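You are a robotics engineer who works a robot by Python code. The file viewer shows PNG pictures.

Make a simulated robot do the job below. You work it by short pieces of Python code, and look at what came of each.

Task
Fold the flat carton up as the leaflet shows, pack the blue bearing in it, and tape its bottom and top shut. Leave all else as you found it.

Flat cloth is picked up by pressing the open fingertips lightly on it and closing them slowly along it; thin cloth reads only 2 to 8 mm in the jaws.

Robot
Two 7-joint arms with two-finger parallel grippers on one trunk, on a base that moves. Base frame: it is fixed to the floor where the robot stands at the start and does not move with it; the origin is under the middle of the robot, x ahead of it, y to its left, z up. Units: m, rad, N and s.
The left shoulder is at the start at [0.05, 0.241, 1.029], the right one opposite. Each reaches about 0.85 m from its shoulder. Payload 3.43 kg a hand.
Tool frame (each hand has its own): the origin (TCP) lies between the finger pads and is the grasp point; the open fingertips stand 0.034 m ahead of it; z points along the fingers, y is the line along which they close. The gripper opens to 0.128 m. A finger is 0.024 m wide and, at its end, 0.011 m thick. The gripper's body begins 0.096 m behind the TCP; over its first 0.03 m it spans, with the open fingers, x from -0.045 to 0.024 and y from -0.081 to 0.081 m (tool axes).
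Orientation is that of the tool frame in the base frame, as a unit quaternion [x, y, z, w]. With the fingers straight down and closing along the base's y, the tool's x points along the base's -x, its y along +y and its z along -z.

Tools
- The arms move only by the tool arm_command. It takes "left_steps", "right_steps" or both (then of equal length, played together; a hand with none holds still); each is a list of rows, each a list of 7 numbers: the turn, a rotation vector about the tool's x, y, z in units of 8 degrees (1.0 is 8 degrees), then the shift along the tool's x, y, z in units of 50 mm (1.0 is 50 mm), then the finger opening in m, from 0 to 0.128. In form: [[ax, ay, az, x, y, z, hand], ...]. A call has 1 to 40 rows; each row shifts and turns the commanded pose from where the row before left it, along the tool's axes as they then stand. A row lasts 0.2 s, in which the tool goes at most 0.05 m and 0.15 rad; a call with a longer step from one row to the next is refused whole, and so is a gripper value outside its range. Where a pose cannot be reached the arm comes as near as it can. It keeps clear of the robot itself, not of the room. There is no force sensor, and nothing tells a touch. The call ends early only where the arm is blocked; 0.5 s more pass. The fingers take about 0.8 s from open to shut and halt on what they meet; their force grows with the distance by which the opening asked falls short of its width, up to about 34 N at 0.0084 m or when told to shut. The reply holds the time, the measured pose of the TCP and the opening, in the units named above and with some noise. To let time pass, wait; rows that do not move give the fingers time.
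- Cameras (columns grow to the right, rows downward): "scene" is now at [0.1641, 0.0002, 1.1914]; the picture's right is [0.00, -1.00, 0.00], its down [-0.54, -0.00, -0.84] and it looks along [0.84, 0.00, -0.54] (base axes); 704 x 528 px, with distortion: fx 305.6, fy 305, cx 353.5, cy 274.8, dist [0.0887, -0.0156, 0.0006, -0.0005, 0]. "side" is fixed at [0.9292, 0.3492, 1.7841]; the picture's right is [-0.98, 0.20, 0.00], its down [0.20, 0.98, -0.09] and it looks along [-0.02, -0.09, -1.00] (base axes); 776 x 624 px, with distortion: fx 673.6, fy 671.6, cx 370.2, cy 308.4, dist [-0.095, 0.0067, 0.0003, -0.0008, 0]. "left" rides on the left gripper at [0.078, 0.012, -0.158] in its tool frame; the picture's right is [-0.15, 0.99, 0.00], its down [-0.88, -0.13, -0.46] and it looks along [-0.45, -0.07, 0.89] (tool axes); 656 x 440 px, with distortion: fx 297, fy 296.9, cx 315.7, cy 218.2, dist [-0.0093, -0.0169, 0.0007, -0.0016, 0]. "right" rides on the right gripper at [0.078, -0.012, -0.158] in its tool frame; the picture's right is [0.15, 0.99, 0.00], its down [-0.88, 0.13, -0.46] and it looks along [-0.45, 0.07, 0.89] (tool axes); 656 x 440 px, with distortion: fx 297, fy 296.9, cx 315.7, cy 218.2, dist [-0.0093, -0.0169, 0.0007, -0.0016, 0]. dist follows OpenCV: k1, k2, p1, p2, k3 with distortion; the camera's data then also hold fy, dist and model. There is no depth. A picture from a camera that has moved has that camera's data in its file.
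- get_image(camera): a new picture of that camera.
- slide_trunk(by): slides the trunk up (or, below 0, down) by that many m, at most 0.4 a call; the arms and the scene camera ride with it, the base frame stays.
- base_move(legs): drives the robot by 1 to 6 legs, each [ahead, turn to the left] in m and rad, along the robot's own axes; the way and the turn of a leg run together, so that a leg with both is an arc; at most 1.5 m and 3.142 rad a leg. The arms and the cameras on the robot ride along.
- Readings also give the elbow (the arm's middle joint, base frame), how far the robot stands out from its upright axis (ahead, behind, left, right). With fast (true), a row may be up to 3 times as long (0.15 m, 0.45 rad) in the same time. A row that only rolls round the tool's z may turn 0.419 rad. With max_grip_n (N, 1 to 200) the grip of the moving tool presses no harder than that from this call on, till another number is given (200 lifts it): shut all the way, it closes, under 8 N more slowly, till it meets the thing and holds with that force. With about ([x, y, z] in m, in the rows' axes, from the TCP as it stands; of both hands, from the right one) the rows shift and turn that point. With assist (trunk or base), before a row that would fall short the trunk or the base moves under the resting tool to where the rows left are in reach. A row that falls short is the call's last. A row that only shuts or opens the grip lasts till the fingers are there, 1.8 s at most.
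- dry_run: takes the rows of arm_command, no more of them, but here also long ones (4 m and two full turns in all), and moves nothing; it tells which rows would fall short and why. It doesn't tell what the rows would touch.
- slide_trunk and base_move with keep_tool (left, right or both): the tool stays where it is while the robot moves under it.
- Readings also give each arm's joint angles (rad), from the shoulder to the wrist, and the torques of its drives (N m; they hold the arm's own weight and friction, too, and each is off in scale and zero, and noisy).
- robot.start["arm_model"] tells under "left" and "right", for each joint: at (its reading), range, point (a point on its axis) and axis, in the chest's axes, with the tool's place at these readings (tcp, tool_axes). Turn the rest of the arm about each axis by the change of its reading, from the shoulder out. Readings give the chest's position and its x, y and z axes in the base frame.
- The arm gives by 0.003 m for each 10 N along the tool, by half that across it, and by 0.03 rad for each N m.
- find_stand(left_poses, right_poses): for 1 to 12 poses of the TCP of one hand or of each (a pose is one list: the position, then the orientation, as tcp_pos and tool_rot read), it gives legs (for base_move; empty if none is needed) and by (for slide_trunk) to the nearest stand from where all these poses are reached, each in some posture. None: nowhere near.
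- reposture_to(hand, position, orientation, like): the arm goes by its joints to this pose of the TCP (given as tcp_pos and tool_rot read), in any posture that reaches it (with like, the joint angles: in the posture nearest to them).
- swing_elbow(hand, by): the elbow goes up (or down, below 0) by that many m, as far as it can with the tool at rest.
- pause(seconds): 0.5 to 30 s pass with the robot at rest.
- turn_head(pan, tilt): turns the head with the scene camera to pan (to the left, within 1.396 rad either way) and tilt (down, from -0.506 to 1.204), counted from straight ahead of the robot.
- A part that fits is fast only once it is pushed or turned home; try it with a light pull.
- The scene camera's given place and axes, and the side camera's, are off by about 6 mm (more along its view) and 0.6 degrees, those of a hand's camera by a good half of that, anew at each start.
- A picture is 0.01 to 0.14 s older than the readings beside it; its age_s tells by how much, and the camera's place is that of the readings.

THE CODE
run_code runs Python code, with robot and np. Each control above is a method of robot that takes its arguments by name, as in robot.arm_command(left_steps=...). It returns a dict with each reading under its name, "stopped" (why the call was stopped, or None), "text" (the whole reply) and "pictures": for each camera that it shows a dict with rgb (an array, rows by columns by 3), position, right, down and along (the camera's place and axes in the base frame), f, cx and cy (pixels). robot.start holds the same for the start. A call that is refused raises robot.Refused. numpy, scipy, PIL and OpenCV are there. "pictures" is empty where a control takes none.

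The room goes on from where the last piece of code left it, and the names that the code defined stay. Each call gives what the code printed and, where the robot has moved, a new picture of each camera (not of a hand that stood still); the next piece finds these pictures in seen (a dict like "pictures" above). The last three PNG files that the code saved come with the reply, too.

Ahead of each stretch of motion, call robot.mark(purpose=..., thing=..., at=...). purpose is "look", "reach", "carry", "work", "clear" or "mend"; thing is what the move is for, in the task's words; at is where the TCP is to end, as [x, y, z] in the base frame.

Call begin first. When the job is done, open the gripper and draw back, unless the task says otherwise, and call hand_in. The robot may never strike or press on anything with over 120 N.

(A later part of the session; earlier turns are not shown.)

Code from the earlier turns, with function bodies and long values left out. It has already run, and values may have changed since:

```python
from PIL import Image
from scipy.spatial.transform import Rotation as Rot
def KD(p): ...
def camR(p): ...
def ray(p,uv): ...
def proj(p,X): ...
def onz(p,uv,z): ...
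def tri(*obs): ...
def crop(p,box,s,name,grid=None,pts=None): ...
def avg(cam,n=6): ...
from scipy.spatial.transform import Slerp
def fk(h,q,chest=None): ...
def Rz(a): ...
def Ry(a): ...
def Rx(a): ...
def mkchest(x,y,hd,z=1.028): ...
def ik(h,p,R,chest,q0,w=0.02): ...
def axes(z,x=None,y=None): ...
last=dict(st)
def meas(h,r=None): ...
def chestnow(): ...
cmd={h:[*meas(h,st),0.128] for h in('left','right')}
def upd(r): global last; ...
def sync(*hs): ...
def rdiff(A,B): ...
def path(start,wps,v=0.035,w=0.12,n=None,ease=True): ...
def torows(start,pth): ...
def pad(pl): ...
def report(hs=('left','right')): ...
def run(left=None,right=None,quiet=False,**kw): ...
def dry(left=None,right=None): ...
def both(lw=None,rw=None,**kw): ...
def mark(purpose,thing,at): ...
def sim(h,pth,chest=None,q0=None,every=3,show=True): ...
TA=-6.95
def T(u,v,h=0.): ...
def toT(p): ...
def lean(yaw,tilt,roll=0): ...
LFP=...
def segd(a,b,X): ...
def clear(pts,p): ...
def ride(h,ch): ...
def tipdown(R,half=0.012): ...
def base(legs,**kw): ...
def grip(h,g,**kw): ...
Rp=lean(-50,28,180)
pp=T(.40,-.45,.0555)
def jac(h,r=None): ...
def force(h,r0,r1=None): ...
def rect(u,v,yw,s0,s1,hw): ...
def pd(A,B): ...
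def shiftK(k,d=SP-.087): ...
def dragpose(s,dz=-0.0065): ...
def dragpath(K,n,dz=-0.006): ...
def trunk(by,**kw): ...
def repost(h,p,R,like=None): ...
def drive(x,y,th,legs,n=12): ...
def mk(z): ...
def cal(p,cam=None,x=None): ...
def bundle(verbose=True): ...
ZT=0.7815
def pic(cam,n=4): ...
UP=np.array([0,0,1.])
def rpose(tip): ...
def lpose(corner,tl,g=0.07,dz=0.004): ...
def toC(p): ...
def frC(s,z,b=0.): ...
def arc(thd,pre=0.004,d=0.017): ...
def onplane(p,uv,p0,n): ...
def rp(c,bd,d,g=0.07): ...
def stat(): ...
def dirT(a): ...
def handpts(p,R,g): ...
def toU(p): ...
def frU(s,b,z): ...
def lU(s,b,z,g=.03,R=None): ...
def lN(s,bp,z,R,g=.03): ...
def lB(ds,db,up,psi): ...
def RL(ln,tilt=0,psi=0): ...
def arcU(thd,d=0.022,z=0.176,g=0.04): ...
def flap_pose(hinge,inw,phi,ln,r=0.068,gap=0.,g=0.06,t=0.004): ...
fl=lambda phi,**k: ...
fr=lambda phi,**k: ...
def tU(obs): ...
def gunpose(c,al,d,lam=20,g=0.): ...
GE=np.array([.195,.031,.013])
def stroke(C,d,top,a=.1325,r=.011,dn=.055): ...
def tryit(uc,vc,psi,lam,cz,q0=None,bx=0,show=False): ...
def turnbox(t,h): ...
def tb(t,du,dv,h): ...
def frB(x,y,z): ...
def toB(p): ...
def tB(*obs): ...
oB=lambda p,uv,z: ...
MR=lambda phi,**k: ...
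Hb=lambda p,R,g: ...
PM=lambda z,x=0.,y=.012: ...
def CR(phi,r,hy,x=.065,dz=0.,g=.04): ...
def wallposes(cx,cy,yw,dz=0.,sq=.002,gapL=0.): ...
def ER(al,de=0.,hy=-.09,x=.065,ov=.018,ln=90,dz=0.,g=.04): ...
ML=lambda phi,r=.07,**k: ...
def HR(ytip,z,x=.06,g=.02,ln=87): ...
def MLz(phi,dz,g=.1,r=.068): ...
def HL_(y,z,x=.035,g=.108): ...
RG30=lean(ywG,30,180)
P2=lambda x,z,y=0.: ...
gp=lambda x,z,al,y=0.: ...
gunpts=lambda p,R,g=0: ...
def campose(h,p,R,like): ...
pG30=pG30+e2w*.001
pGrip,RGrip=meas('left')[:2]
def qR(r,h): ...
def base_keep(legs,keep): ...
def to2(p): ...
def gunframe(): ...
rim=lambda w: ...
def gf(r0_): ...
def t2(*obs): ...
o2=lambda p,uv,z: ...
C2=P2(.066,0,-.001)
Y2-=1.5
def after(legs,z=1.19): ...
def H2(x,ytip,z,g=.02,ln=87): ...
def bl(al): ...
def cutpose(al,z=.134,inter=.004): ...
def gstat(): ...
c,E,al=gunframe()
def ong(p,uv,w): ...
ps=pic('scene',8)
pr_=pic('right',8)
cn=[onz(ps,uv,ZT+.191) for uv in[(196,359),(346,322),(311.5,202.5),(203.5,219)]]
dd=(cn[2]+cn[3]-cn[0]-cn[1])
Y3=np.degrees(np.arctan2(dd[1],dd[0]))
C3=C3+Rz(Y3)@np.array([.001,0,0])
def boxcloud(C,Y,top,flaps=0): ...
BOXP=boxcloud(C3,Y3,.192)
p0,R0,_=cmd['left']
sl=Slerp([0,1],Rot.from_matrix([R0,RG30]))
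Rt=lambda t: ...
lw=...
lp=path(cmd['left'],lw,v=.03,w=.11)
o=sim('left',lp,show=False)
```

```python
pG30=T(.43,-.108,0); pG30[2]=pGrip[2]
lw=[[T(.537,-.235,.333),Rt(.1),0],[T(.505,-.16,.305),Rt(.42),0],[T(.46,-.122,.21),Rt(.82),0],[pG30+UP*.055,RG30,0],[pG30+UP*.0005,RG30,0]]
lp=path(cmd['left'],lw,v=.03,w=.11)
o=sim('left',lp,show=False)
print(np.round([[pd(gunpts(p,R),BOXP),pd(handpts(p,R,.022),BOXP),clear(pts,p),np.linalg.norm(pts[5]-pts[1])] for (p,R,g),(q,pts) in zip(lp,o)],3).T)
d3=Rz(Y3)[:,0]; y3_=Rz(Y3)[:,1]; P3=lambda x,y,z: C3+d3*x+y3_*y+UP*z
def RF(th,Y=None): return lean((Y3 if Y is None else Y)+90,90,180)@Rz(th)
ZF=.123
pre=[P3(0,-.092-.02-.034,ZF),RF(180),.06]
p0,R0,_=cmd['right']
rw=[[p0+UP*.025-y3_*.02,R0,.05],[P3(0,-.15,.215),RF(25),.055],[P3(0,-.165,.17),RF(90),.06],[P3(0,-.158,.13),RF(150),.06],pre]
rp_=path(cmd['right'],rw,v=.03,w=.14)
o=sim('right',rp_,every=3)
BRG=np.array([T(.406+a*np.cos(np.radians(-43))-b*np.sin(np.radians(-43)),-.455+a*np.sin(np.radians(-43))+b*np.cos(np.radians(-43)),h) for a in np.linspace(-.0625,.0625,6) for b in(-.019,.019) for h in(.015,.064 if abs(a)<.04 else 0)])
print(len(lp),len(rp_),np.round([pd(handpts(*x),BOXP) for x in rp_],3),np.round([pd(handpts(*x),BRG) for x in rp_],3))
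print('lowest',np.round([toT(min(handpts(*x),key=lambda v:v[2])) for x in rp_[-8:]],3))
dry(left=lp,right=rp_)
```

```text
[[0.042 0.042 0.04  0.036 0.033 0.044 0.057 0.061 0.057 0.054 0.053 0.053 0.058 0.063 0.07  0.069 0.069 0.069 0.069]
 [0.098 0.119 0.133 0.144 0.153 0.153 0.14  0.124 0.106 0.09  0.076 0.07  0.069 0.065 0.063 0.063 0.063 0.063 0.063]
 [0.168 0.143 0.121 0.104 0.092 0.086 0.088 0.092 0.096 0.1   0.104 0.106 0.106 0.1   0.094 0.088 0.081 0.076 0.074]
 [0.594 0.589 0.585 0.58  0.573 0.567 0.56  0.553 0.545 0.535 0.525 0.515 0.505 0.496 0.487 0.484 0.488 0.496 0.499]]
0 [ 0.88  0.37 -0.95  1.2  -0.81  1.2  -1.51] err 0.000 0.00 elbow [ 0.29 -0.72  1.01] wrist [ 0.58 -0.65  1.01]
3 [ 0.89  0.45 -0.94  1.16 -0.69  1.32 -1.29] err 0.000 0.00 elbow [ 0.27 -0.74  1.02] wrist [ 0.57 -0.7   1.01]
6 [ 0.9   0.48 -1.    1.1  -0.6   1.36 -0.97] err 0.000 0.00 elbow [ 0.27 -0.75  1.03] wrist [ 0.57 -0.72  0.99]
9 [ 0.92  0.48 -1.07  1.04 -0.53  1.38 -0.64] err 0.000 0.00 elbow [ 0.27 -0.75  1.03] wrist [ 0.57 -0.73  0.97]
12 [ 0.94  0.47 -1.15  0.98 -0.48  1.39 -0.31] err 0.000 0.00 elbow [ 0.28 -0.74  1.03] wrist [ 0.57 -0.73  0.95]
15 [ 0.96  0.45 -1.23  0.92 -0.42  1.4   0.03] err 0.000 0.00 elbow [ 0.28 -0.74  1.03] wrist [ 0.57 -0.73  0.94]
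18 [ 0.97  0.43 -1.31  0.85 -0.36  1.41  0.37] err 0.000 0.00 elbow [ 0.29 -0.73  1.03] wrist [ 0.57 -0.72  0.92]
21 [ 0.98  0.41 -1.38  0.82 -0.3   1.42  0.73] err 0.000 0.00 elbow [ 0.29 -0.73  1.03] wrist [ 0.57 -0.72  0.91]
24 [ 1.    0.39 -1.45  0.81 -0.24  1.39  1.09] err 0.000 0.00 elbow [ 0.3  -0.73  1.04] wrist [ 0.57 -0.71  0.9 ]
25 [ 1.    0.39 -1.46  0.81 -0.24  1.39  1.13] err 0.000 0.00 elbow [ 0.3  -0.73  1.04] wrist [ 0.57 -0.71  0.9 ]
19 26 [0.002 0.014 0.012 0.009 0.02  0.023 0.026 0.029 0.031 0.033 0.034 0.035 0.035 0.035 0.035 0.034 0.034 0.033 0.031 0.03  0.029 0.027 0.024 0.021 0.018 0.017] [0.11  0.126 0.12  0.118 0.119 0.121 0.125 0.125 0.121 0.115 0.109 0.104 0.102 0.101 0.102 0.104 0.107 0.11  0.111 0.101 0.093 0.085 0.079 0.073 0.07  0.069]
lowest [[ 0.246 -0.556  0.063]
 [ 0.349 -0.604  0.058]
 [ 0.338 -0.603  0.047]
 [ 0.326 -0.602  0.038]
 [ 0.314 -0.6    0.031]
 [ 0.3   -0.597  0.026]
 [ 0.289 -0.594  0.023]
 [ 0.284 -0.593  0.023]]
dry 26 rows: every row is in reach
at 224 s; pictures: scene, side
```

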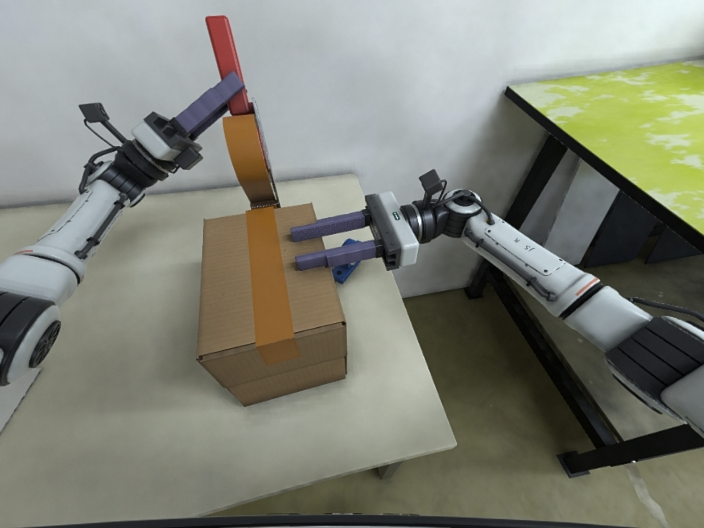

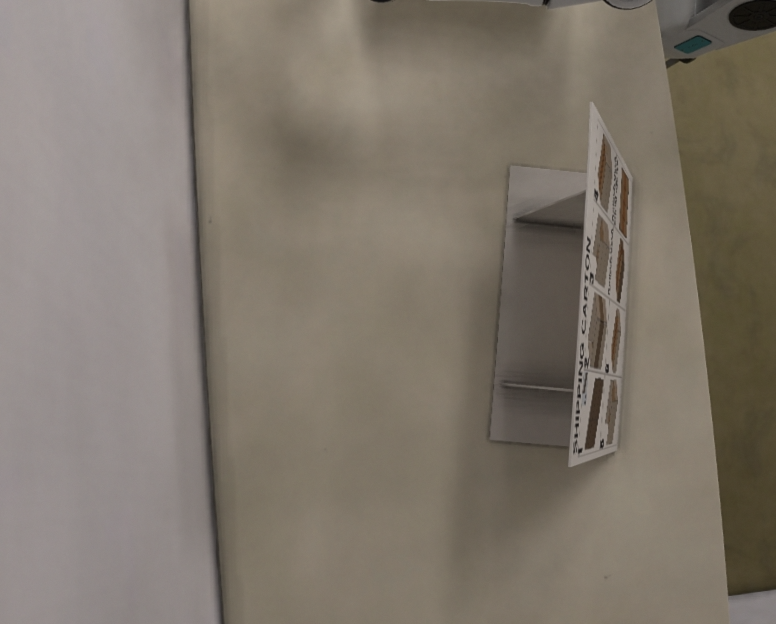

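```python
rw=[[p0+UP*.028-y3_*.018,R0,.05],[P3(0,-.15,.228),RF(16),.055],[P3(0,-.165,.175),RF(85),.06],[P3(0,-.158,.13),RF(150),.06],pre]
rp_=path(cmd['right'],rw,v=.03,w=.14)
print(np.round([pd(handpts(*x),BOXP) for x in rp_],3))
lw=[[T(.537,-.235,.333),Rt(.1),0],[T(.505,-.16,.305),Rt(.42),0],[T(.46,-.122,.21),Rt(.82),0],[pG30+UP*.055,RG30,0],[pG30+UP*.03,RG30,0]]
lp=path(cmd['left'],lw,n=len(rp_)-3)
mark("carry","tape gun, set down beside the carton",pG30)
run(left=lp,right=rp_)
q=np.array(last['left_joint angles']); pts=fk('left',q,chestnow())[2]; print('leaflet',clear(pts,meas('left')[0]))
o=sim('left',[[pG30,RG30,0]]); print(clear(o[0][1],pG30))
```

```text
[0.004 0.018 0.017 0.024 0.025 0.027 0.029 0.031 0.032 0.034 0.035 0.035 0.035 0.035 0.035 0.034 0.033 0.033 0.031 0.03  0.029 0.027 0.024 0.021 0.018 0.017]
t 230.5 chest [0.1282, -0.3056, 1.1916]
left p [ 0.7779 -0.1608  0.8526] err mm [-0.9 -1.6 -3. ] rot err [-0.3  0.4  0.1] open 0.0218 
   q [0.986, 1.066, -1.157, 1.419, -1.555, 0.962, -0.536] elbow [0.4715, 0.1067, 1.1054] tau [9.02, 5.92, 7.68, 1.03, 0.59, -0.61, -0.1]
right p [ 0.5853 -0.4721  0.903 ] err mm [-0.   1.5 -1.5] rot err [-0.  -0.1  0.1] open 0.0596 
   q [0.998, 0.391, -1.445, 0.82, -0.25, 1.389, 1.134] elbow [0.301, -0.7268, 1.0346] tau [10.21, 0.12, 6.25, 2.49, 1.4, 0.53, -0.08]
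leaflet 0.079
0 [ 0.95  1.04 -1.17  1.37 -1.56  0.91 -0.58] err 0.000 0.00 elbow [0.48 0.1  1.1 ] wrist [ 0.72 -0.06  1.03]
0.074
at 231 s; pictures: scene, right, left, side
```

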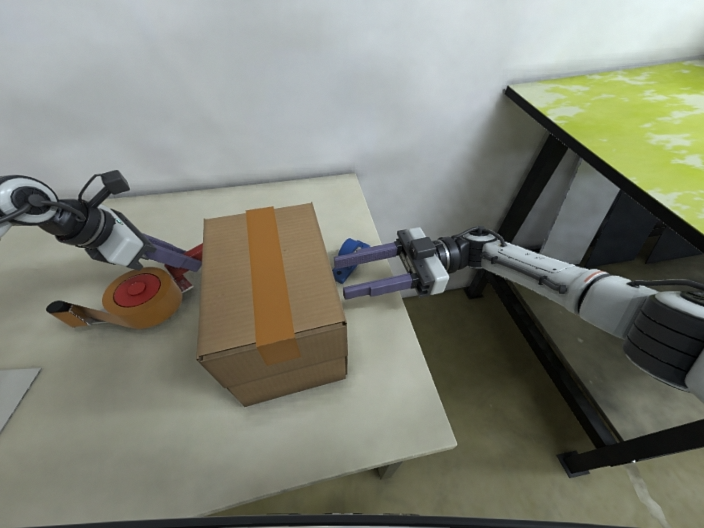

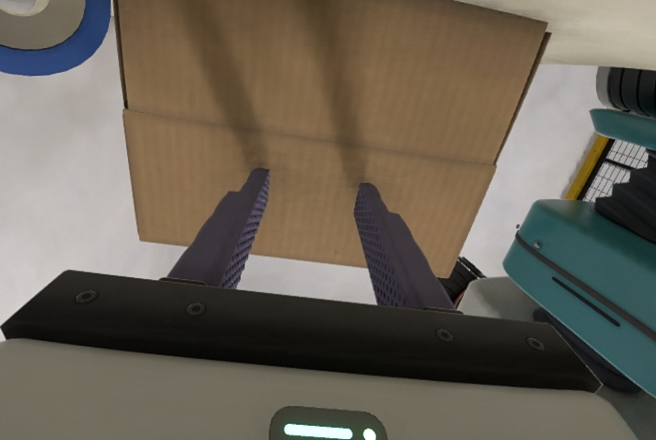

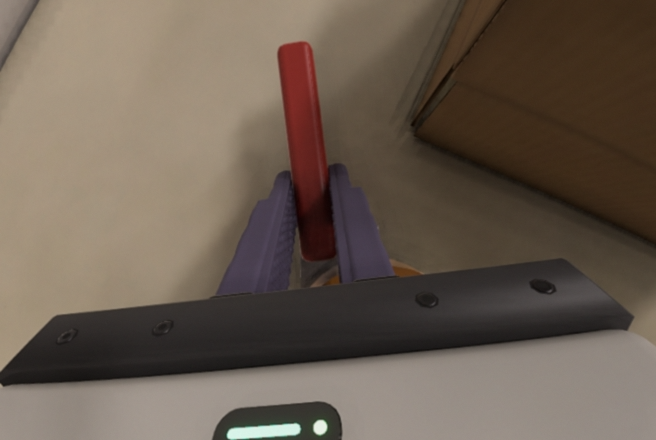

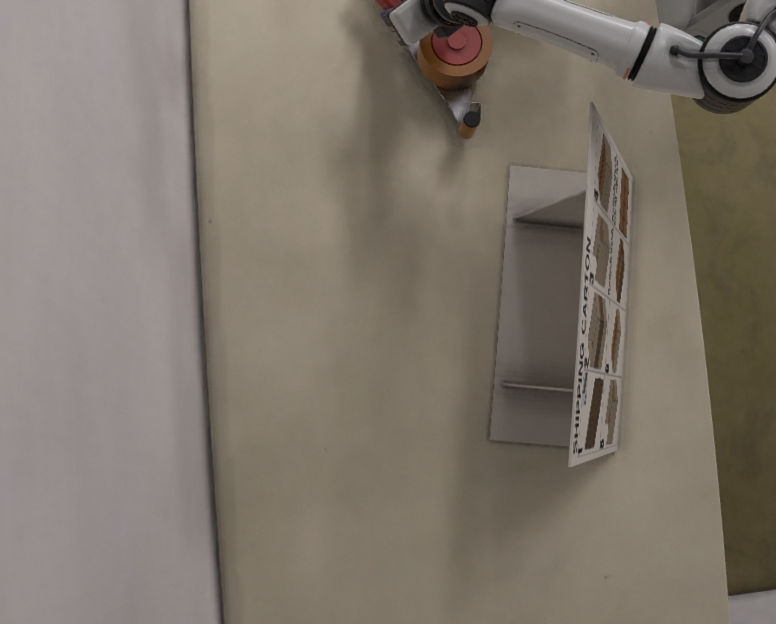

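```python
run(left=path(cmd['left'],[[pG30+UP*.002,RG30,0]],v=.015),quiet=True)
GUN_PARK2=meas('left')[:2]; print(GUN_PARK2[0]-pG30)
mark("reach","carton, by its two long walls, to turn it over",P3(0,.12,ZF))
grip('left',.045,quiet=True)
def LPV(C,Y,gap,z):
    "left fingertips (shut) as a pivot on the left wall: their upper corner at the wall"
    R=lean(Y-90+8,40,180); c=C+Rz(Y)@np.array([0,.092+gap,z])
    s=-1 if R[:,1]@Rz(Y)[:,1]>0 else 1
    return [c-R[:,0]*.012-R[:,2]*.034-R[:,1]*s*.008,R,0.]
pv=LPV(C3,Y3,.015,ZF)
p0=cmd['left'][0]
lw=[[p0-RG30[:,2]*.06,RG30,.045],[T(.36,-.095,.15),lean(-72,33,180),.025],[pv[0]+y3_*.02+UP*.005+d3*.012,pv[1],0.],pv]
lp=path(cmd['left'],lw,v=.03)
GUNP=gunpts(*GUN_PARK2)
o=sim('left',lp,show=False)
print(np.round([[pd(handpts(p,R,g),GUNP),pd(handpts(p,R,g),BOXP),clear(pts,p)] for (p,R,g),(q,pts) in zip(lp,o)],3).T)
assert dry(left=lp)
run(left=lp)
ps=pic('scene'); pr_=pic('right'); pl_=pic('left')
W4=np.array([P3(x,y,z) for x in(-.13,.13) for y in(-.092,.092) for z in(0,.091,.191)])
crop(ps,(40,130,480,430),2.6,'s.png',grid=20,pts=proj(ps,W4)); crop(pr_,(0,0,656,440),1.6,'r.png',grid=40,pts=proj(pr_,W4[[0,1,2,6,7,8]])); crop(pl_,(0,0,656,440),1.6,'l.png',grid=40,pts=proj(pl_,W4[[3,4,5,9,10,11]]))
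```

```text
[-0.0012 -0.0031  0.0003]
[[0.011 0.009 0.014 0.037 0.054 0.055 0.057 0.073 0.091 0.099]
 [0.058 0.069 0.072 0.071 0.069 0.063 0.053 0.039 0.022 0.012]
 [0.073 0.073 0.082 0.095 0.107 0.109 0.111 0.115 0.123 0.128]]
dry 10 rows: every row is in reach
t 234.5 chest [0.128, -0.3057, 1.1916]
left p [ 0.6061 -0.1919  0.9216] err mm [-2.2 -2.2 -1.2] rot err [-0.4  0.3  0. ] open 0.0001 
   q [0.822, 1.454, -1.075, 2.023, -1.241, 0.843, -0.838] elbow [0.397, 0.1792, 1.161] tau [4.47, 6.81, 6.35, 1.03, 0.6, -0.4, -0.04]
at 234 s; pictures: scene, left, side, s.png, r.png, l.png
```

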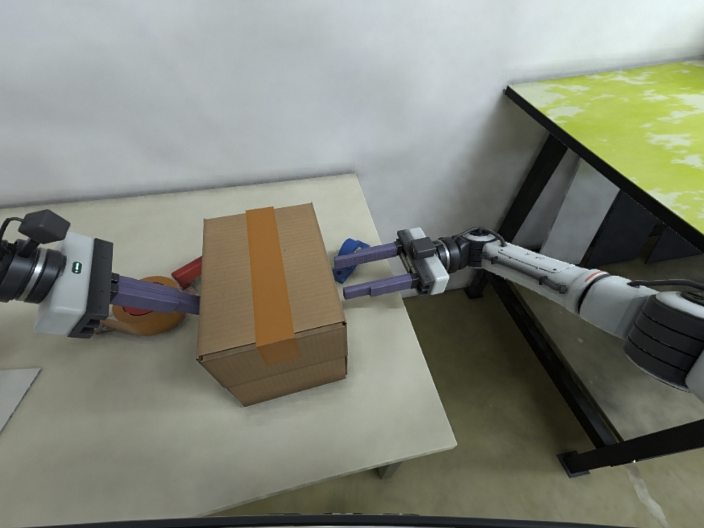

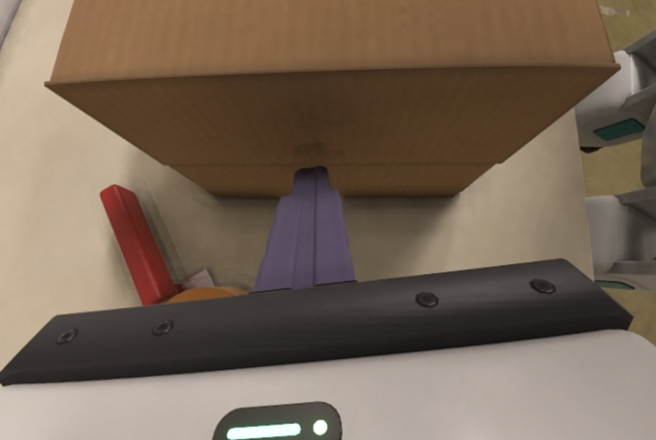

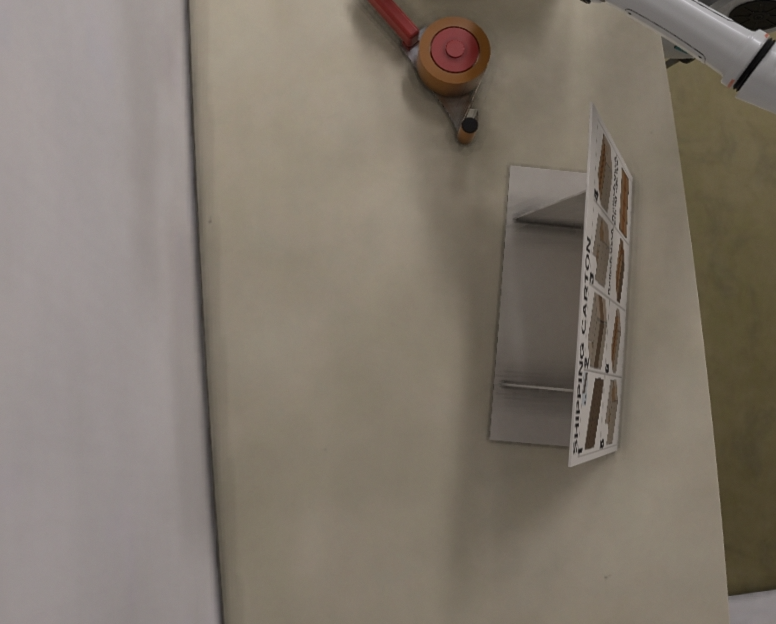

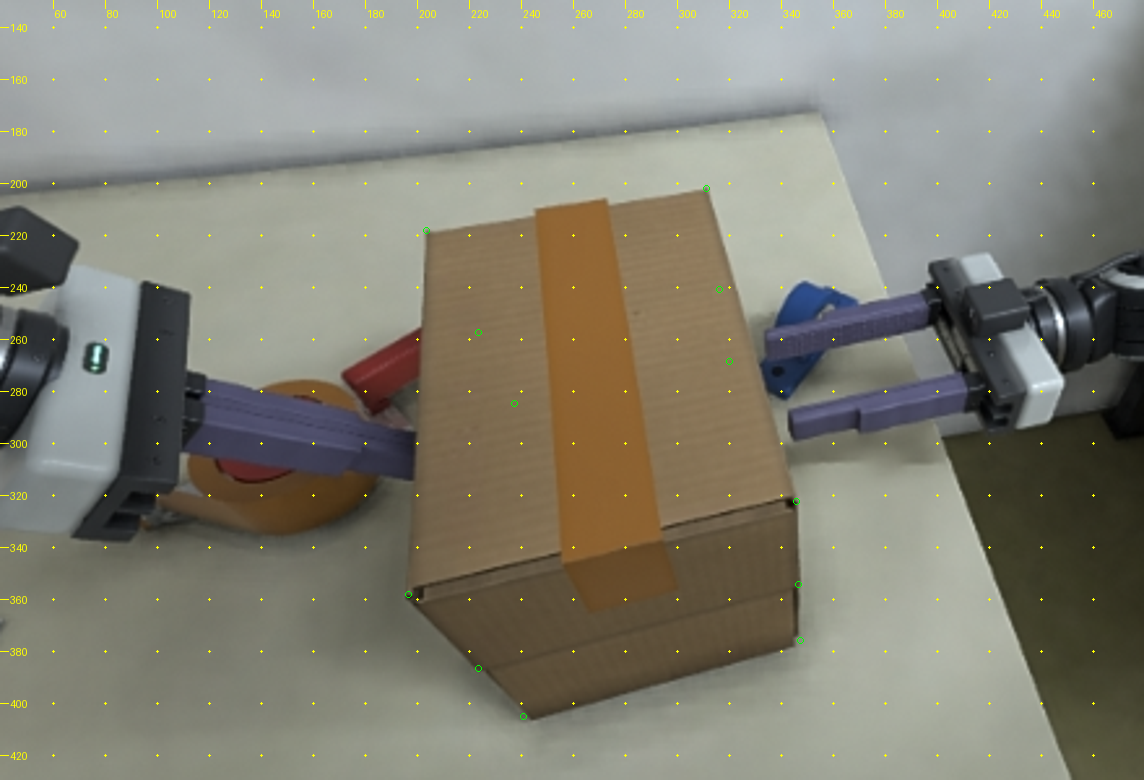

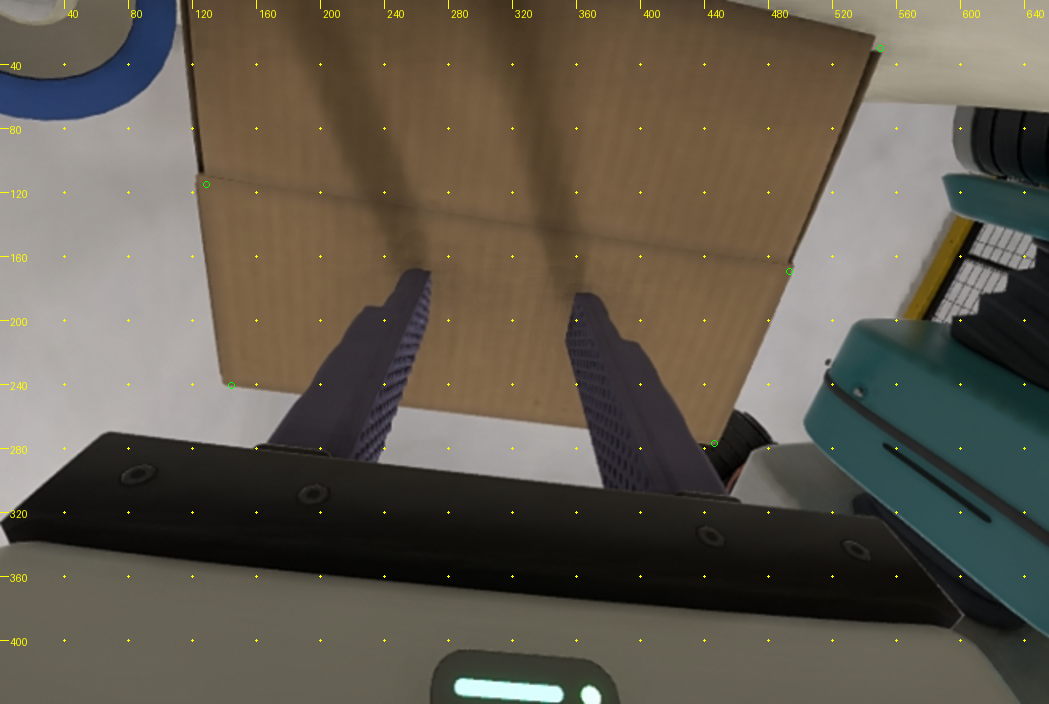

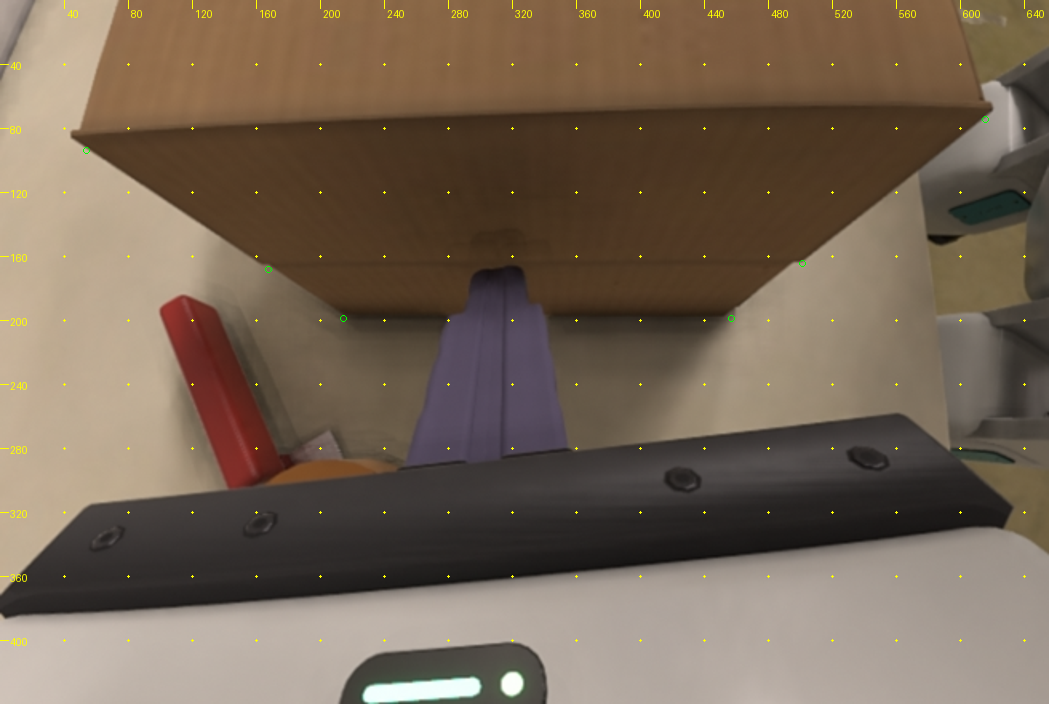

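```python
import inspect
ps=pic('scene'); pS=pic('side'); pl_=pic('left',2); pr_=pic('right',2)
Image.fromarray(np.vstack([np.hstack([ps['rgb'][:528,:704],np.zeros((528,608,3),np.uint8)]),np.hstack([pl_['rgb'],pr_['rgb']])]).astype(np.uint8)).save('a.png')
Image.fromarray(pS['rgb'].astype(np.uint8)).resize((1164,936)).save('b.png')
print(last['text'])
print(toT(cmd['left'][0]),toT(cmd['right'][0]))
for h in('left','right'): print(h,np.round(Rz(Y3).T@(meas(h)[0]-C3),4),np.round(Rz(Y3).T@(cmd[h][0]-C3),4))
```

```text
t: 234.5
left_tcp_pos: [0.6061, -0.1919, 0.9216]
left_tool_rot: [0.688, -0.639, 0.251, 0.237]
left_opening: 0.0001
left_joint angles: [0.822, 1.454, -1.075, 2.023, -1.241, 0.843, -0.838]
left_joint torques: [4.47, 6.81, 6.35, 1.03, 0.6, -0.4, -0.04]
left_elbow: [0.397, 0.1792, 1.161]
right_tcp_pos: [0.5849, -0.4722, 0.9032]
right_tool_rot: [-0.484, 0.515, 0.482, 0.517]
right_opening: 0.0596
right_joint angles: [0.998, 0.393, -1.445, 0.822, -0.25, 1.388, 1.134]
right_joint torques: [10.49, 0.65, 6.28, 2.15, 1.39, 0.55, -0.06]
right_elbow: [0.301, -0.7284, 1.0345]
left joints allow a turn about the tool's z of: [2.094, -3.84]
trunk travel left (down, up): [-0.363, 0.038]
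robot x, y, heading: [0.1295, -0.3052, -0.333]
stands out: [0.601, 0.28, 0.61, 0.404]
chest position: [0.128, -0.3057, 1.1916]
chest axes: [[0.9453, -0.3261, 0.0], [0.3261, 0.9453, 0.0], [0.0, 0.0, 1.0]]
head pan, tilt: [-0.002, 0.901]
[ 0.2645 -0.1588  0.1413] [ 0.276  -0.4435  0.123 ]
left [0.0016 0.1365 0.1401] [0.0036 0.1389 0.1413]
right [-0.0005 -0.1446  0.1217] [ 0.    -0.146  0.123]
at 234 s; pictures: a.png, b.png
```

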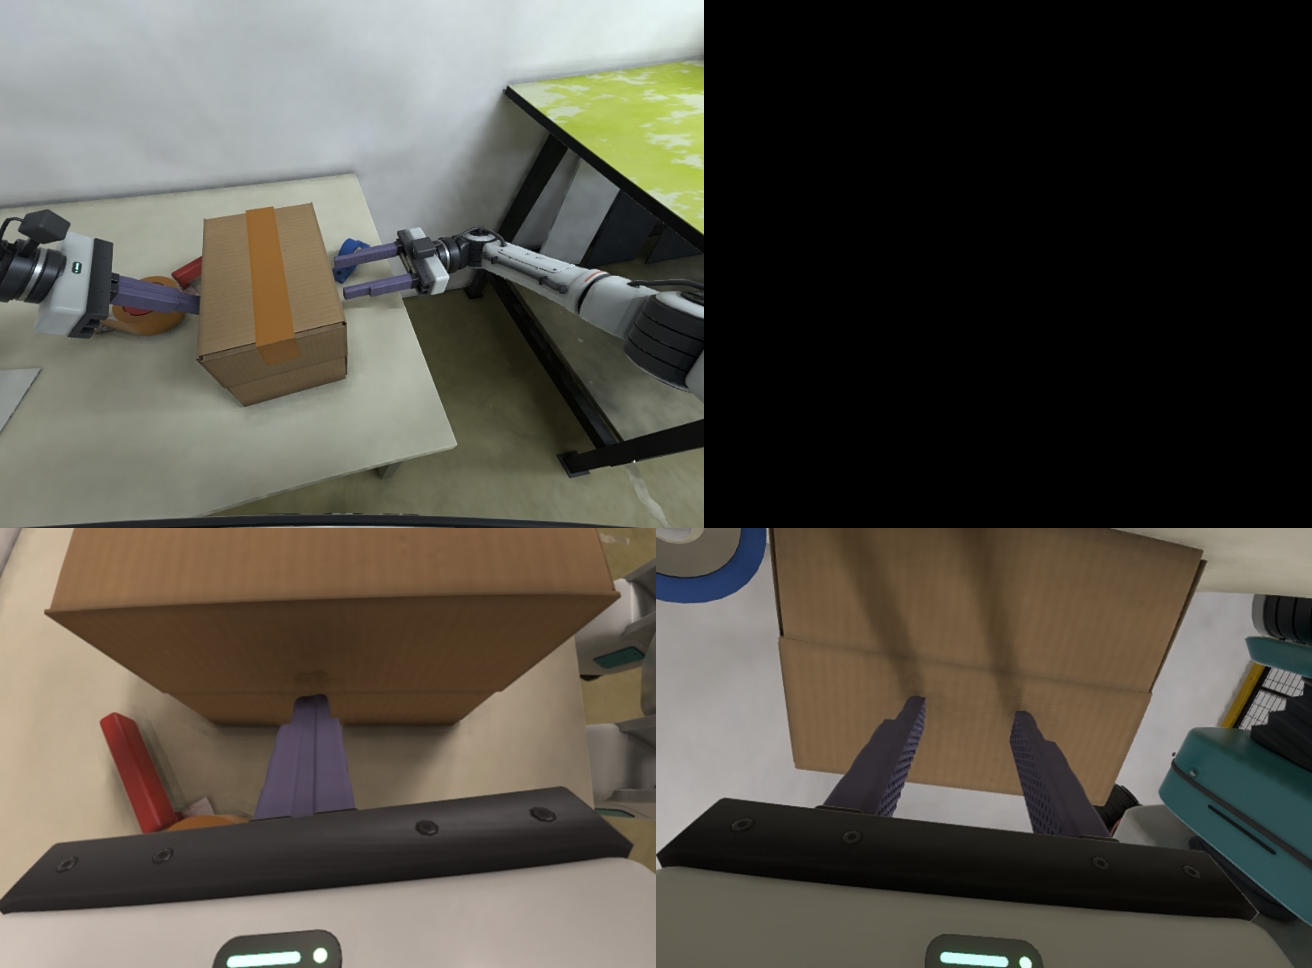

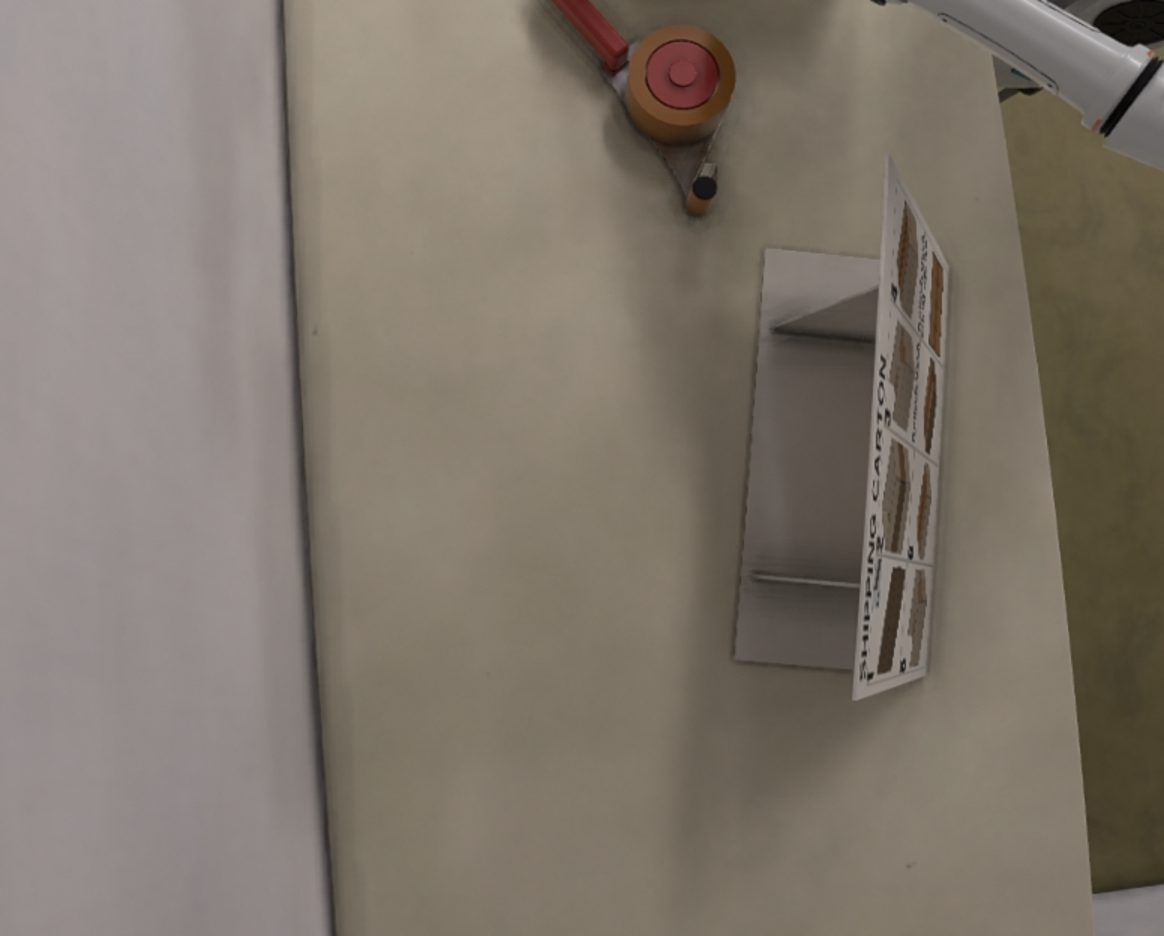

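```python
C4=T(0.215,-0.295,0); Y4=Y3
def RPV(C,Y,gap,z,th): return [C+Rz(Y)@np.array([0,-(.092+gap+.034),z]),RF(th,Y),.06]
GR,GL=-.001,-.0005   # commanded gaps (the hands' own bias adds 1.5 and 2 mm)
low=lambda t:(0.123*np.cos(t)+0.132*np.sin(t)) if t<np.pi/2 else (0.132*np.sin(t)-0.07*np.cos(t))
def flipplan():
    L=[];R=[];B=[]
    n=27
    vel=np.minimum(1,np.minimum((np.arange(n)+.5)/5,(n-np.arange(n)-.5)/4)); s=np.cumsum(vel)/vel.sum()
    zs=np.interp(s*180,[0,1,8,20,45,90,125,150,170,178,180],[.14,.152,.178,.196,.207,.203,.185,.158,.122,.102,.095])
    seq=[(0,.127,0),(0,.137,0)]+[(180*a,z,a) for a,z in zip(s,zs)]+[(180,.086,1),(180,.079,1)]
    for th,z,a in seq:
        C=C3+(C4-C3)*np.clip(a*1.05,0,1)
        L.append(LPV(C,Y3,GL,z)); R.append(RPV(C,Y3,GR,z,180-th)); B.append((C,z,th))
    return L,R,B
FL,FR,FB=flipplan()
print([ (round(b[2]),round(b[1]-low(np.radians(b[2])),3)) for b in FB])
# direction of the roll: where does the carton's +z go
Rrel=RF(90)@RF(180).T; print('top goes to',np.round(Rz(Y3).T@Rrel@UP,2))
sq_l=path(cmd['left'],[LPV(C3,Y3,GL,ZF)],v=.008); sq_r=path(cmd['right'],[RPV(C3,Y3,GR,ZF,180)],n=len(sq_l))
print(len(sq_l))
oL=sim('left',sq_l+FL,every=5); oR=sim('right',sq_r+FR,every=5)
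print('leaflet',min(clear(o[1],x[0]) for o,x in zip(oL,sq_l+FL)))
GP=gunpts(pG30,RG30)
print('left-gun',min(pd(handpts(*x),GP) for x in FL),'right-bearing',min(pd(handpts(*x),BRG) for x in FR),'right low',min(handpts(*x)[:,2].min() for x in FR)-ZT)
bc=boxcloud(np.zeros(3),0,.193,0.0001)-UP*.123
m=[]
for C,z,th in FB:
    W=C+UP*z+(bc@Ry(-th).T)@Rz(Y3).T; m.append((round(pd(W,BRG),3),round(pd(W,GP),3)))
print(m)
print(np.round([toT(x) for x in [BRG.min(0),BRG.max(0)]],3))
print(max(np.linalg.norm(rdiff(a[1],b[1])) for a,b in zip(FR,FR[1:])))
```

```text
[(0, np.float64(0.004)), (0, np.float64(0.014)), (1, np.float64(0.025)), (3, np.float64(0.03)), (7, np.float64(0.036)), (13, np.float64(0.036)), (20, np.float64(0.035)), (28, np.float64(0.029)), (36, np.float64(0.026)), (44, np.float64(0.026)), (52, np.float64(0.027)), (60, np.float64(0.03)), (68, np.float64(0.036)), (76, np.float64(0.046)), (84, np.float64(0.059)), (92, np.float64(0.068)), (100, np.float64(0.056)), (108, np.float64(0.047)), (116, np.float64(0.04)), (124, np.float64(0.037)), (132, np.float64(0.033)), (140, np.float64(0.03)), (148, np.float64(0.031)), (156, np.float64(0.03)), (164, np.float64(0.029)), (171, np.float64(0.03)), (176, np.float64(0.028)), (179, np.float64(0.026)), (180, np.float64(0.025)), (180, np.float64(0.016)), (180, np.float64(0.009))]
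top goes to [-1. -0. -0.]
2
0 [ 0.83  1.43 -1.07  2.02 -1.28  0.85 -0.8 ] err 0.000 0.00 elbow [0.4  0.18 1.16] wrist [ 0.6  -0.05  1.1 ]
5 [ 0.9   1.43 -1.03  2.06 -1.27  0.93 -0.71] err 0.000 0.00 elbow [0.4  0.18 1.16] wrist [ 0.6  -0.05  1.14]
10 [ 0.97  1.47 -0.97  2.12 -1.21  1.02 -0.65] err 0.000 0.00 elbow [0.4  0.18 1.17] wrist [ 0.59 -0.05  1.18]
15 [ 0.97  1.51 -0.97  2.16 -1.2   0.99 -0.65] err 0.000 0.00 elbow [0.39 0.19 1.18] wrist [ 0.57 -0.05  1.18]
20 [ 0.93  1.55 -1.    2.2  -1.22  0.93 -0.66] err 0.000 0.00 elbow [0.38 0.19 1.19] wrist [ 0.56 -0.05  1.17]
25 [ 0.85  1.57 -1.08  2.23 -1.28  0.8  -0.71] err 0.000 0.00 elbow [0.37 0.19 1.19] wrist [ 0.55 -0.05  1.13]
30 [ 0.76  1.52 -1.17  2.19 -1.36  0.67 -0.76] err 0.000 0.00 elbow [0.38 0.19 1.17] wrist [ 0.54 -0.04  1.08]
32 [ 0.73  1.5  -1.19  2.16 -1.38  0.64 -0.78] err 0.000 0.00 elbow [0.38 0.19 1.17] wrist [ 0.54 -0.04  1.06]
0 [ 1.    0.39 -1.45  0.84 -0.25  1.36  1.14] err 0.000 0.00 elbow [ 0.3  -0.72  1.03] wrist [ 0.57 -0.7   0.9 ]
5 [ 1.03  0.45 -1.43  1.02 -0.26  1.26  1.16] err 0.000 0.00 elbow [ 0.29 -0.74  1.05] wrist [ 0.57 -0.69  0.94]
10 [ 1.02  0.53 -1.3   1.21 -0.36  1.19  0.74] err 0.000 0.00 elbow [ 0.28 -0.76  1.05] wrist [ 0.56 -0.69  0.98]
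15 [ 0.92  0.55 -1.15  1.28 -0.49  1.19  0.12] err 0.000 0.00 elbow [ 0.26 -0.76  1.03] wrist [ 0.55 -0.68  0.99]
20 [ 0.8   0.53 -1.02  1.31 -0.62  1.22 -0.54] err 0.000 0.00 elbow [ 0.24 -0.75  1.01] wrist [ 0.54 -0.68  0.97]
25 [ 0.67  0.47 -0.9   1.25 -0.74  1.28 -1.27] err 0.000 0.00 elbow [ 0.23 -0.73  0.98] wrist [ 0.52 -0.68  0.93]
30 [ 0.61  0.39 -0.85  1.09 -0.82  1.37 -1.8 ] err 0.000 0.00 elbow [ 0.23 -0.71  0.96] wrist [ 0.52 -0.68  0.88]
32 [ 0.6   0.36 -0.85  1.02 -0.82  1.39 -1.85] err 0.000 0.00 elbow [ 0.23 -0.7   0.96] wrist [ 0.52 -0.68  0.86]
leaflet 0.131
left-gun 0.08983835732303704 right-bearing 0.06759421210762828 right low 0.027000000000000024
[(np.float64(0.014), np.float64(0.069)), (np.float64(0.014), np.float64(0.069)), (np.float64(0.019), np.float64(0.068)), (np.float64(0.031), np.float64(0.064)), (np.float64(0.032), np.float64(0.062)), (np.float64(0.039), np.float64(0.068)), (np.float64(0.054), np.float64(0.088)), (np.float64(0.064), np.float64(0.108)), (np.float64(0.072), np.float64(0.111)), (np.float64(0.078), np.float64(0.111)), (np.float64(0.076), np.float64(0.108)), (np.float64(0.066), np.float64(0.105)), (np.float64(0.055), np.float64(0.102)), (np.float64(0.05), np.float64(0.099)), (np.float64(0.048), np.float64(0.095)), (np.float64(0.04), np.float64(0.094)), (np.float64(0.043), np.float64(0.093)), (np.float64(0.052), np.float64(0.092)), (np.float64(0.059), np.float64(0.099)), (np.float64(0.066), np.float64(0.105)), (np.float64(0.068), np.float64(0.104)), (np.float64(0.068), np.float64(0.102)), (np.float64(0.063), np.float64(0.1)), (np.float64(0.055), np.float64(0.099)), (np.float64(0.049), np.float64(0.097)), (np.float64(0.041), np.float64(0.095)), (np.float64(0.034), np.float64(0.093)), (np.float64(0.031), np.float64(0.09)), (np.float64(0.03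), np.float64(0.089)), (np.float64(0.028), np.float64(0.087)), (np.float64(0.028), np.float64(0.086))]
[[ 0.359 -0.521 -0.   ]
 [ 0.453 -0.389  0.064]]
0.1396263401595467
at 234 s; pictures: none, as the robot has not moved
```

```python
print('C2',toT(C2),Y2-TA,'C4',C4,'pp',toT(pp))
ch=chestnow(); print(fk('right',np.array(last['right_joint angles']),ch)[2][:2])
def dense(p,R,g):
    P_=[[x,s*(g/2+.011),z] for x in(-.012,.012) for s in(-1,1) for z in np.linspace(-.096,.037,10)]+[[x,y,z] for x in(-.045,.024) for y in np.linspace(-.081,.081,9) for z in(-.096,-.11,-.13,-.16)]+[[.1,0,-.15],[.1,0,-.19],[.06,0,-.15]]+[[.055*np.cos(a),.055*np.sin(a),z] for a in np.linspace(0,6.28,12) for z in(-.17,-.2,-.24,-.28)]
    return p+np.array(P_)@R.T
q0=oR[-1][0]
for tl in(10,15,20,28,35):
    R=lean(-50,tl,180); q,e,er=ik('right',pp,R,ch,np.array([.9,.5,-1.,.8,0,1.,0.])); pts=fk('right',q,ch)[2]
    print(tl,np.round(q,2),round(e,3),round(er,2),'sw',round(np.linalg.norm(pts[5]-pts[1]),3),[round(pd(dense(pp,R,.06),boxcloud(T(u,v,0),Y3,.193,.0001)),3) for u,v in[(.215,-.295),(.2,-.28),(.2,-.26),(.18,-.27),(.215,-.25)]])
for tl in(15,20,28,35):
    R=lean(40,tl,180); p_=np.r_[pp[:2],ZT+.05]; q,e,er=ik('right',p_,R,ch,np.array([.9,.5,-1.,.8,0,1.,0.])); pts=fk('right',q,ch)[2]
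    print('across',tl,np.round(q,2),round(e,3),round(er,2),'sw',round(np.linalg.norm(pts[5]-pts[1]),3),[round(pd(dense(p_,R,.1),boxcloud(T(u,v,0),Y3,.193,.0001)),3) for u,v in[(.215,-.295),(.2,-.28)]])
print(np.round([toT(x) for x in GP[::max(1,len(GP)//25)]],3))
crop(ps,(300,200,420,320),7,'a.png',grid=20)
```

```text
C2 [ 0.2799 -0.2978 -0.    ] 1.8500000000000005 C4 [ 0.5427 -0.3188  0.7815] pp [ 0.4   -0.45   0.059]
[[ 0.1176 -0.4891  1.1916]
 [ 0.0966 -0.55    1.1916]]
10 [ 1.51 -0.29 -2.23  0.47 -1.18  1.19  1.28] 0.0 0.0 sw 0.603 [np.float64(0.016), np.float64(0.033), np.float64(0.047), np.float64(0.05), np.float64(0.045)]
15 [ 1.55 -0.27 -2.28  0.61 -1.26  1.12  1.43] 0.0 0.0 sw 0.594 [np.float64(0.009), np.float64(0.019), np.float64(0.033), np.float64(0.034), np.float64(0.031)]
20 [ 1.58 -0.27 -2.3   0.71 -1.36  1.09  1.56] 0.0 0.0 sw 0.586 [np.float64(0.002), np.float64(0.007), np.float64(0.021), np.float64(0.019), np.float64(0.019)]
28 [ 1.58 -0.27 -2.28  0.82 -1.58  1.11  1.75] 0.0 0.0 sw 0.576 [np.float64(0.002), np.float64(0.004), np.float64(0.008), np.float64(0.006), np.float64(0.007)]
35 [ 1.22 -0.17 -1.55  0.87  0.63 -1.46 -1.45] 0.0 0.0 sw 0.57 [np.float64(0.001), np.float64(0.004), np.float64(0.002), np.float64(0.006), np.float64(0.006)]
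across 15 [ 1.49 -0.   -1.99  0.78 -1.24  0.97 -0.32] 0.0 0.0 sw 0.58 [np.float64(0.015), np.float64(0.03)]
across 20 [ 1.48  0.08 -1.95  0.9  -1.29  0.87 -0.28] 0.0 0.0 sw 0.566 [np.float64(0.021), np.float64(0.037)]
across 28 [ 1.44  0.2  -1.89  1.05 -1.39  0.73 -0.24] 0.0 0.0 sw 0.548 [np.float64(0.022), np.float64(0.043)]
across 35 [ 1.38  0.29 -1.82  1.14 -1.47  0.62 -0.24] 0.0 0.0 sw 0.535 [np.float64(0.022), np.float64(0.043)]
[[ 0.35   0.061  0.057]
 [ 0.339  0.06   0.057]
 [ 0.333  0.069  0.057]
 [ 0.338  0.079  0.057]
 [ 0.349  0.08   0.057]
 [ 0.355  0.071  0.057]
 [ 0.35   0.061  0.057]
 [ 0.33   0.046  0.057]
 [ 0.386 -0.094  0.057]
 [ 0.36  -0.104  0.057]
 [ 0.333 -0.099  0.057]
 [ 0.311 -0.081  0.057]
 [ 0.302 -0.055  0.057]
 [ 0.307 -0.027  0.057]
 [ 0.325 -0.006  0.057]
 [ 0.351  0.004  0.057]
 [ 0.378 -0.001  0.057]
 [ 0.4   -0.019  0.057]
 [ 0.409 -0.045  0.057]
 [ 0.405 -0.073  0.057]
 [ 0.387 -0.094  0.057]
 [ 0.425 -0.081  0.051]
 [ 0.407 -0.094  0.051]
 [ 0.442 -0.106  0.051]
 [ 0.424 -0.118  0.051]
 [ 0.47  -0.147  0.051]
 [ 0.452 -0.159  0.051]
 [ 0.499 -0.188  0.051]
 [ 0.481 -0.2    0.051]
 [ 0.385 -0.121  0.001]]
at 234 s; pictures: a.png
```

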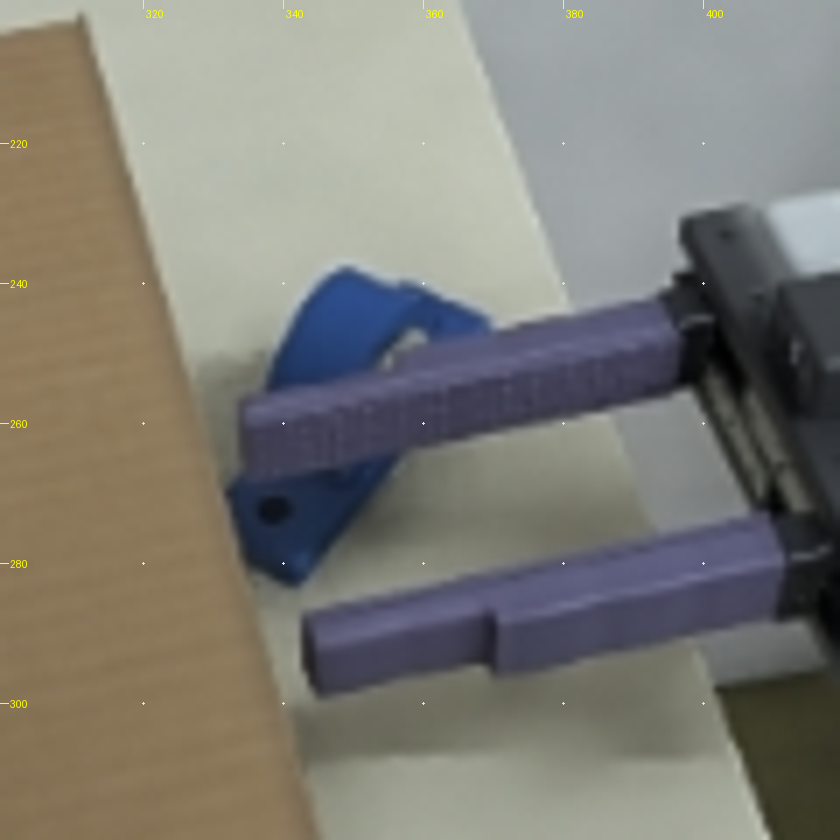

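```python
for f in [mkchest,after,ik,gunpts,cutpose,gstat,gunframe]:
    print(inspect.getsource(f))
print(GE, GUNP.shape, np.round(GUNP.min(0),3),np.round(GUNP.max(0),3))
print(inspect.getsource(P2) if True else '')
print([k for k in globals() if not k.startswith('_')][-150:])
```

```text
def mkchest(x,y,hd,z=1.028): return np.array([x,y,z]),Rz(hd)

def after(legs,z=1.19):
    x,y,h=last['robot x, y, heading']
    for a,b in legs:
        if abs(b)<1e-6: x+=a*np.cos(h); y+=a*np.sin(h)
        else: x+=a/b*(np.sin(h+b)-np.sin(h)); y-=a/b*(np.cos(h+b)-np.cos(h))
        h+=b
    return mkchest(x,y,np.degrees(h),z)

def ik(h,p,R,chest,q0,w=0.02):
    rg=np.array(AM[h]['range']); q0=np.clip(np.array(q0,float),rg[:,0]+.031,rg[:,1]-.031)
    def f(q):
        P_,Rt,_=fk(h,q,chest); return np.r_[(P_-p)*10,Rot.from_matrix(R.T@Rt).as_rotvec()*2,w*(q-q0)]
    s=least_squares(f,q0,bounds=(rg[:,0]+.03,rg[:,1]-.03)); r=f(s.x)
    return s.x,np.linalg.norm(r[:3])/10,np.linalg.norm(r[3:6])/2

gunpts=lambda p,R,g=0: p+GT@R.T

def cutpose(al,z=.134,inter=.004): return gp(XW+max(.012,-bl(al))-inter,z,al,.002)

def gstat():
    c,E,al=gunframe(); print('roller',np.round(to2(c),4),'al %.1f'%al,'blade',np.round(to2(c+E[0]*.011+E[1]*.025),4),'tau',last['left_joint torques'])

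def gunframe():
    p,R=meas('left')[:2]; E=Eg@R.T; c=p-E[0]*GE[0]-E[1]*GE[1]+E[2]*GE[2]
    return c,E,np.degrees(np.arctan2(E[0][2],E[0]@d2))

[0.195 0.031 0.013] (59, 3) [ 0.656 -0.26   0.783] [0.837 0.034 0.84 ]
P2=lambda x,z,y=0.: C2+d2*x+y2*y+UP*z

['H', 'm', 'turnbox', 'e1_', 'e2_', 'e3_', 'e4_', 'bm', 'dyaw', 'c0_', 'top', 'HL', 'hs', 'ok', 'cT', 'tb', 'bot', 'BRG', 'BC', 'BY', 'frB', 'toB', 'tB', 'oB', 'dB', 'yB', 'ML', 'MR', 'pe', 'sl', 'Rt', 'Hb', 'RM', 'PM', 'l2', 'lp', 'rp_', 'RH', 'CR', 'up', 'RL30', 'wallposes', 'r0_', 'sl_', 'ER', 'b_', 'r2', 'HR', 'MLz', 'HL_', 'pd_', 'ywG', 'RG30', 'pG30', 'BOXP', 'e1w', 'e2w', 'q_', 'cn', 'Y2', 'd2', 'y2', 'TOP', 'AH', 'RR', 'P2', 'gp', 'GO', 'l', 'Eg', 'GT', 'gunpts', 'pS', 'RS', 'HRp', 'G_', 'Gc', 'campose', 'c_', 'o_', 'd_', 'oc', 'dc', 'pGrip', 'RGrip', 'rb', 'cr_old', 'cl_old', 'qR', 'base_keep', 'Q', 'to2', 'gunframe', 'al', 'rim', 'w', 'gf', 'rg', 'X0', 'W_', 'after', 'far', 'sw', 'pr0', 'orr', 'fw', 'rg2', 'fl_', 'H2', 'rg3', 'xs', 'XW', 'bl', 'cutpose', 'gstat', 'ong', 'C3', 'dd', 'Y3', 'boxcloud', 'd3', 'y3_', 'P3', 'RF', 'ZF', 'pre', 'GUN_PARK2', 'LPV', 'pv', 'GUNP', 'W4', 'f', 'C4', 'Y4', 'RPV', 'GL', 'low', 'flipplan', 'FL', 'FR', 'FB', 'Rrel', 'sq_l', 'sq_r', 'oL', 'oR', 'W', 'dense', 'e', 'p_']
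at 234 s; pictures: none, as the robot has not moved
```

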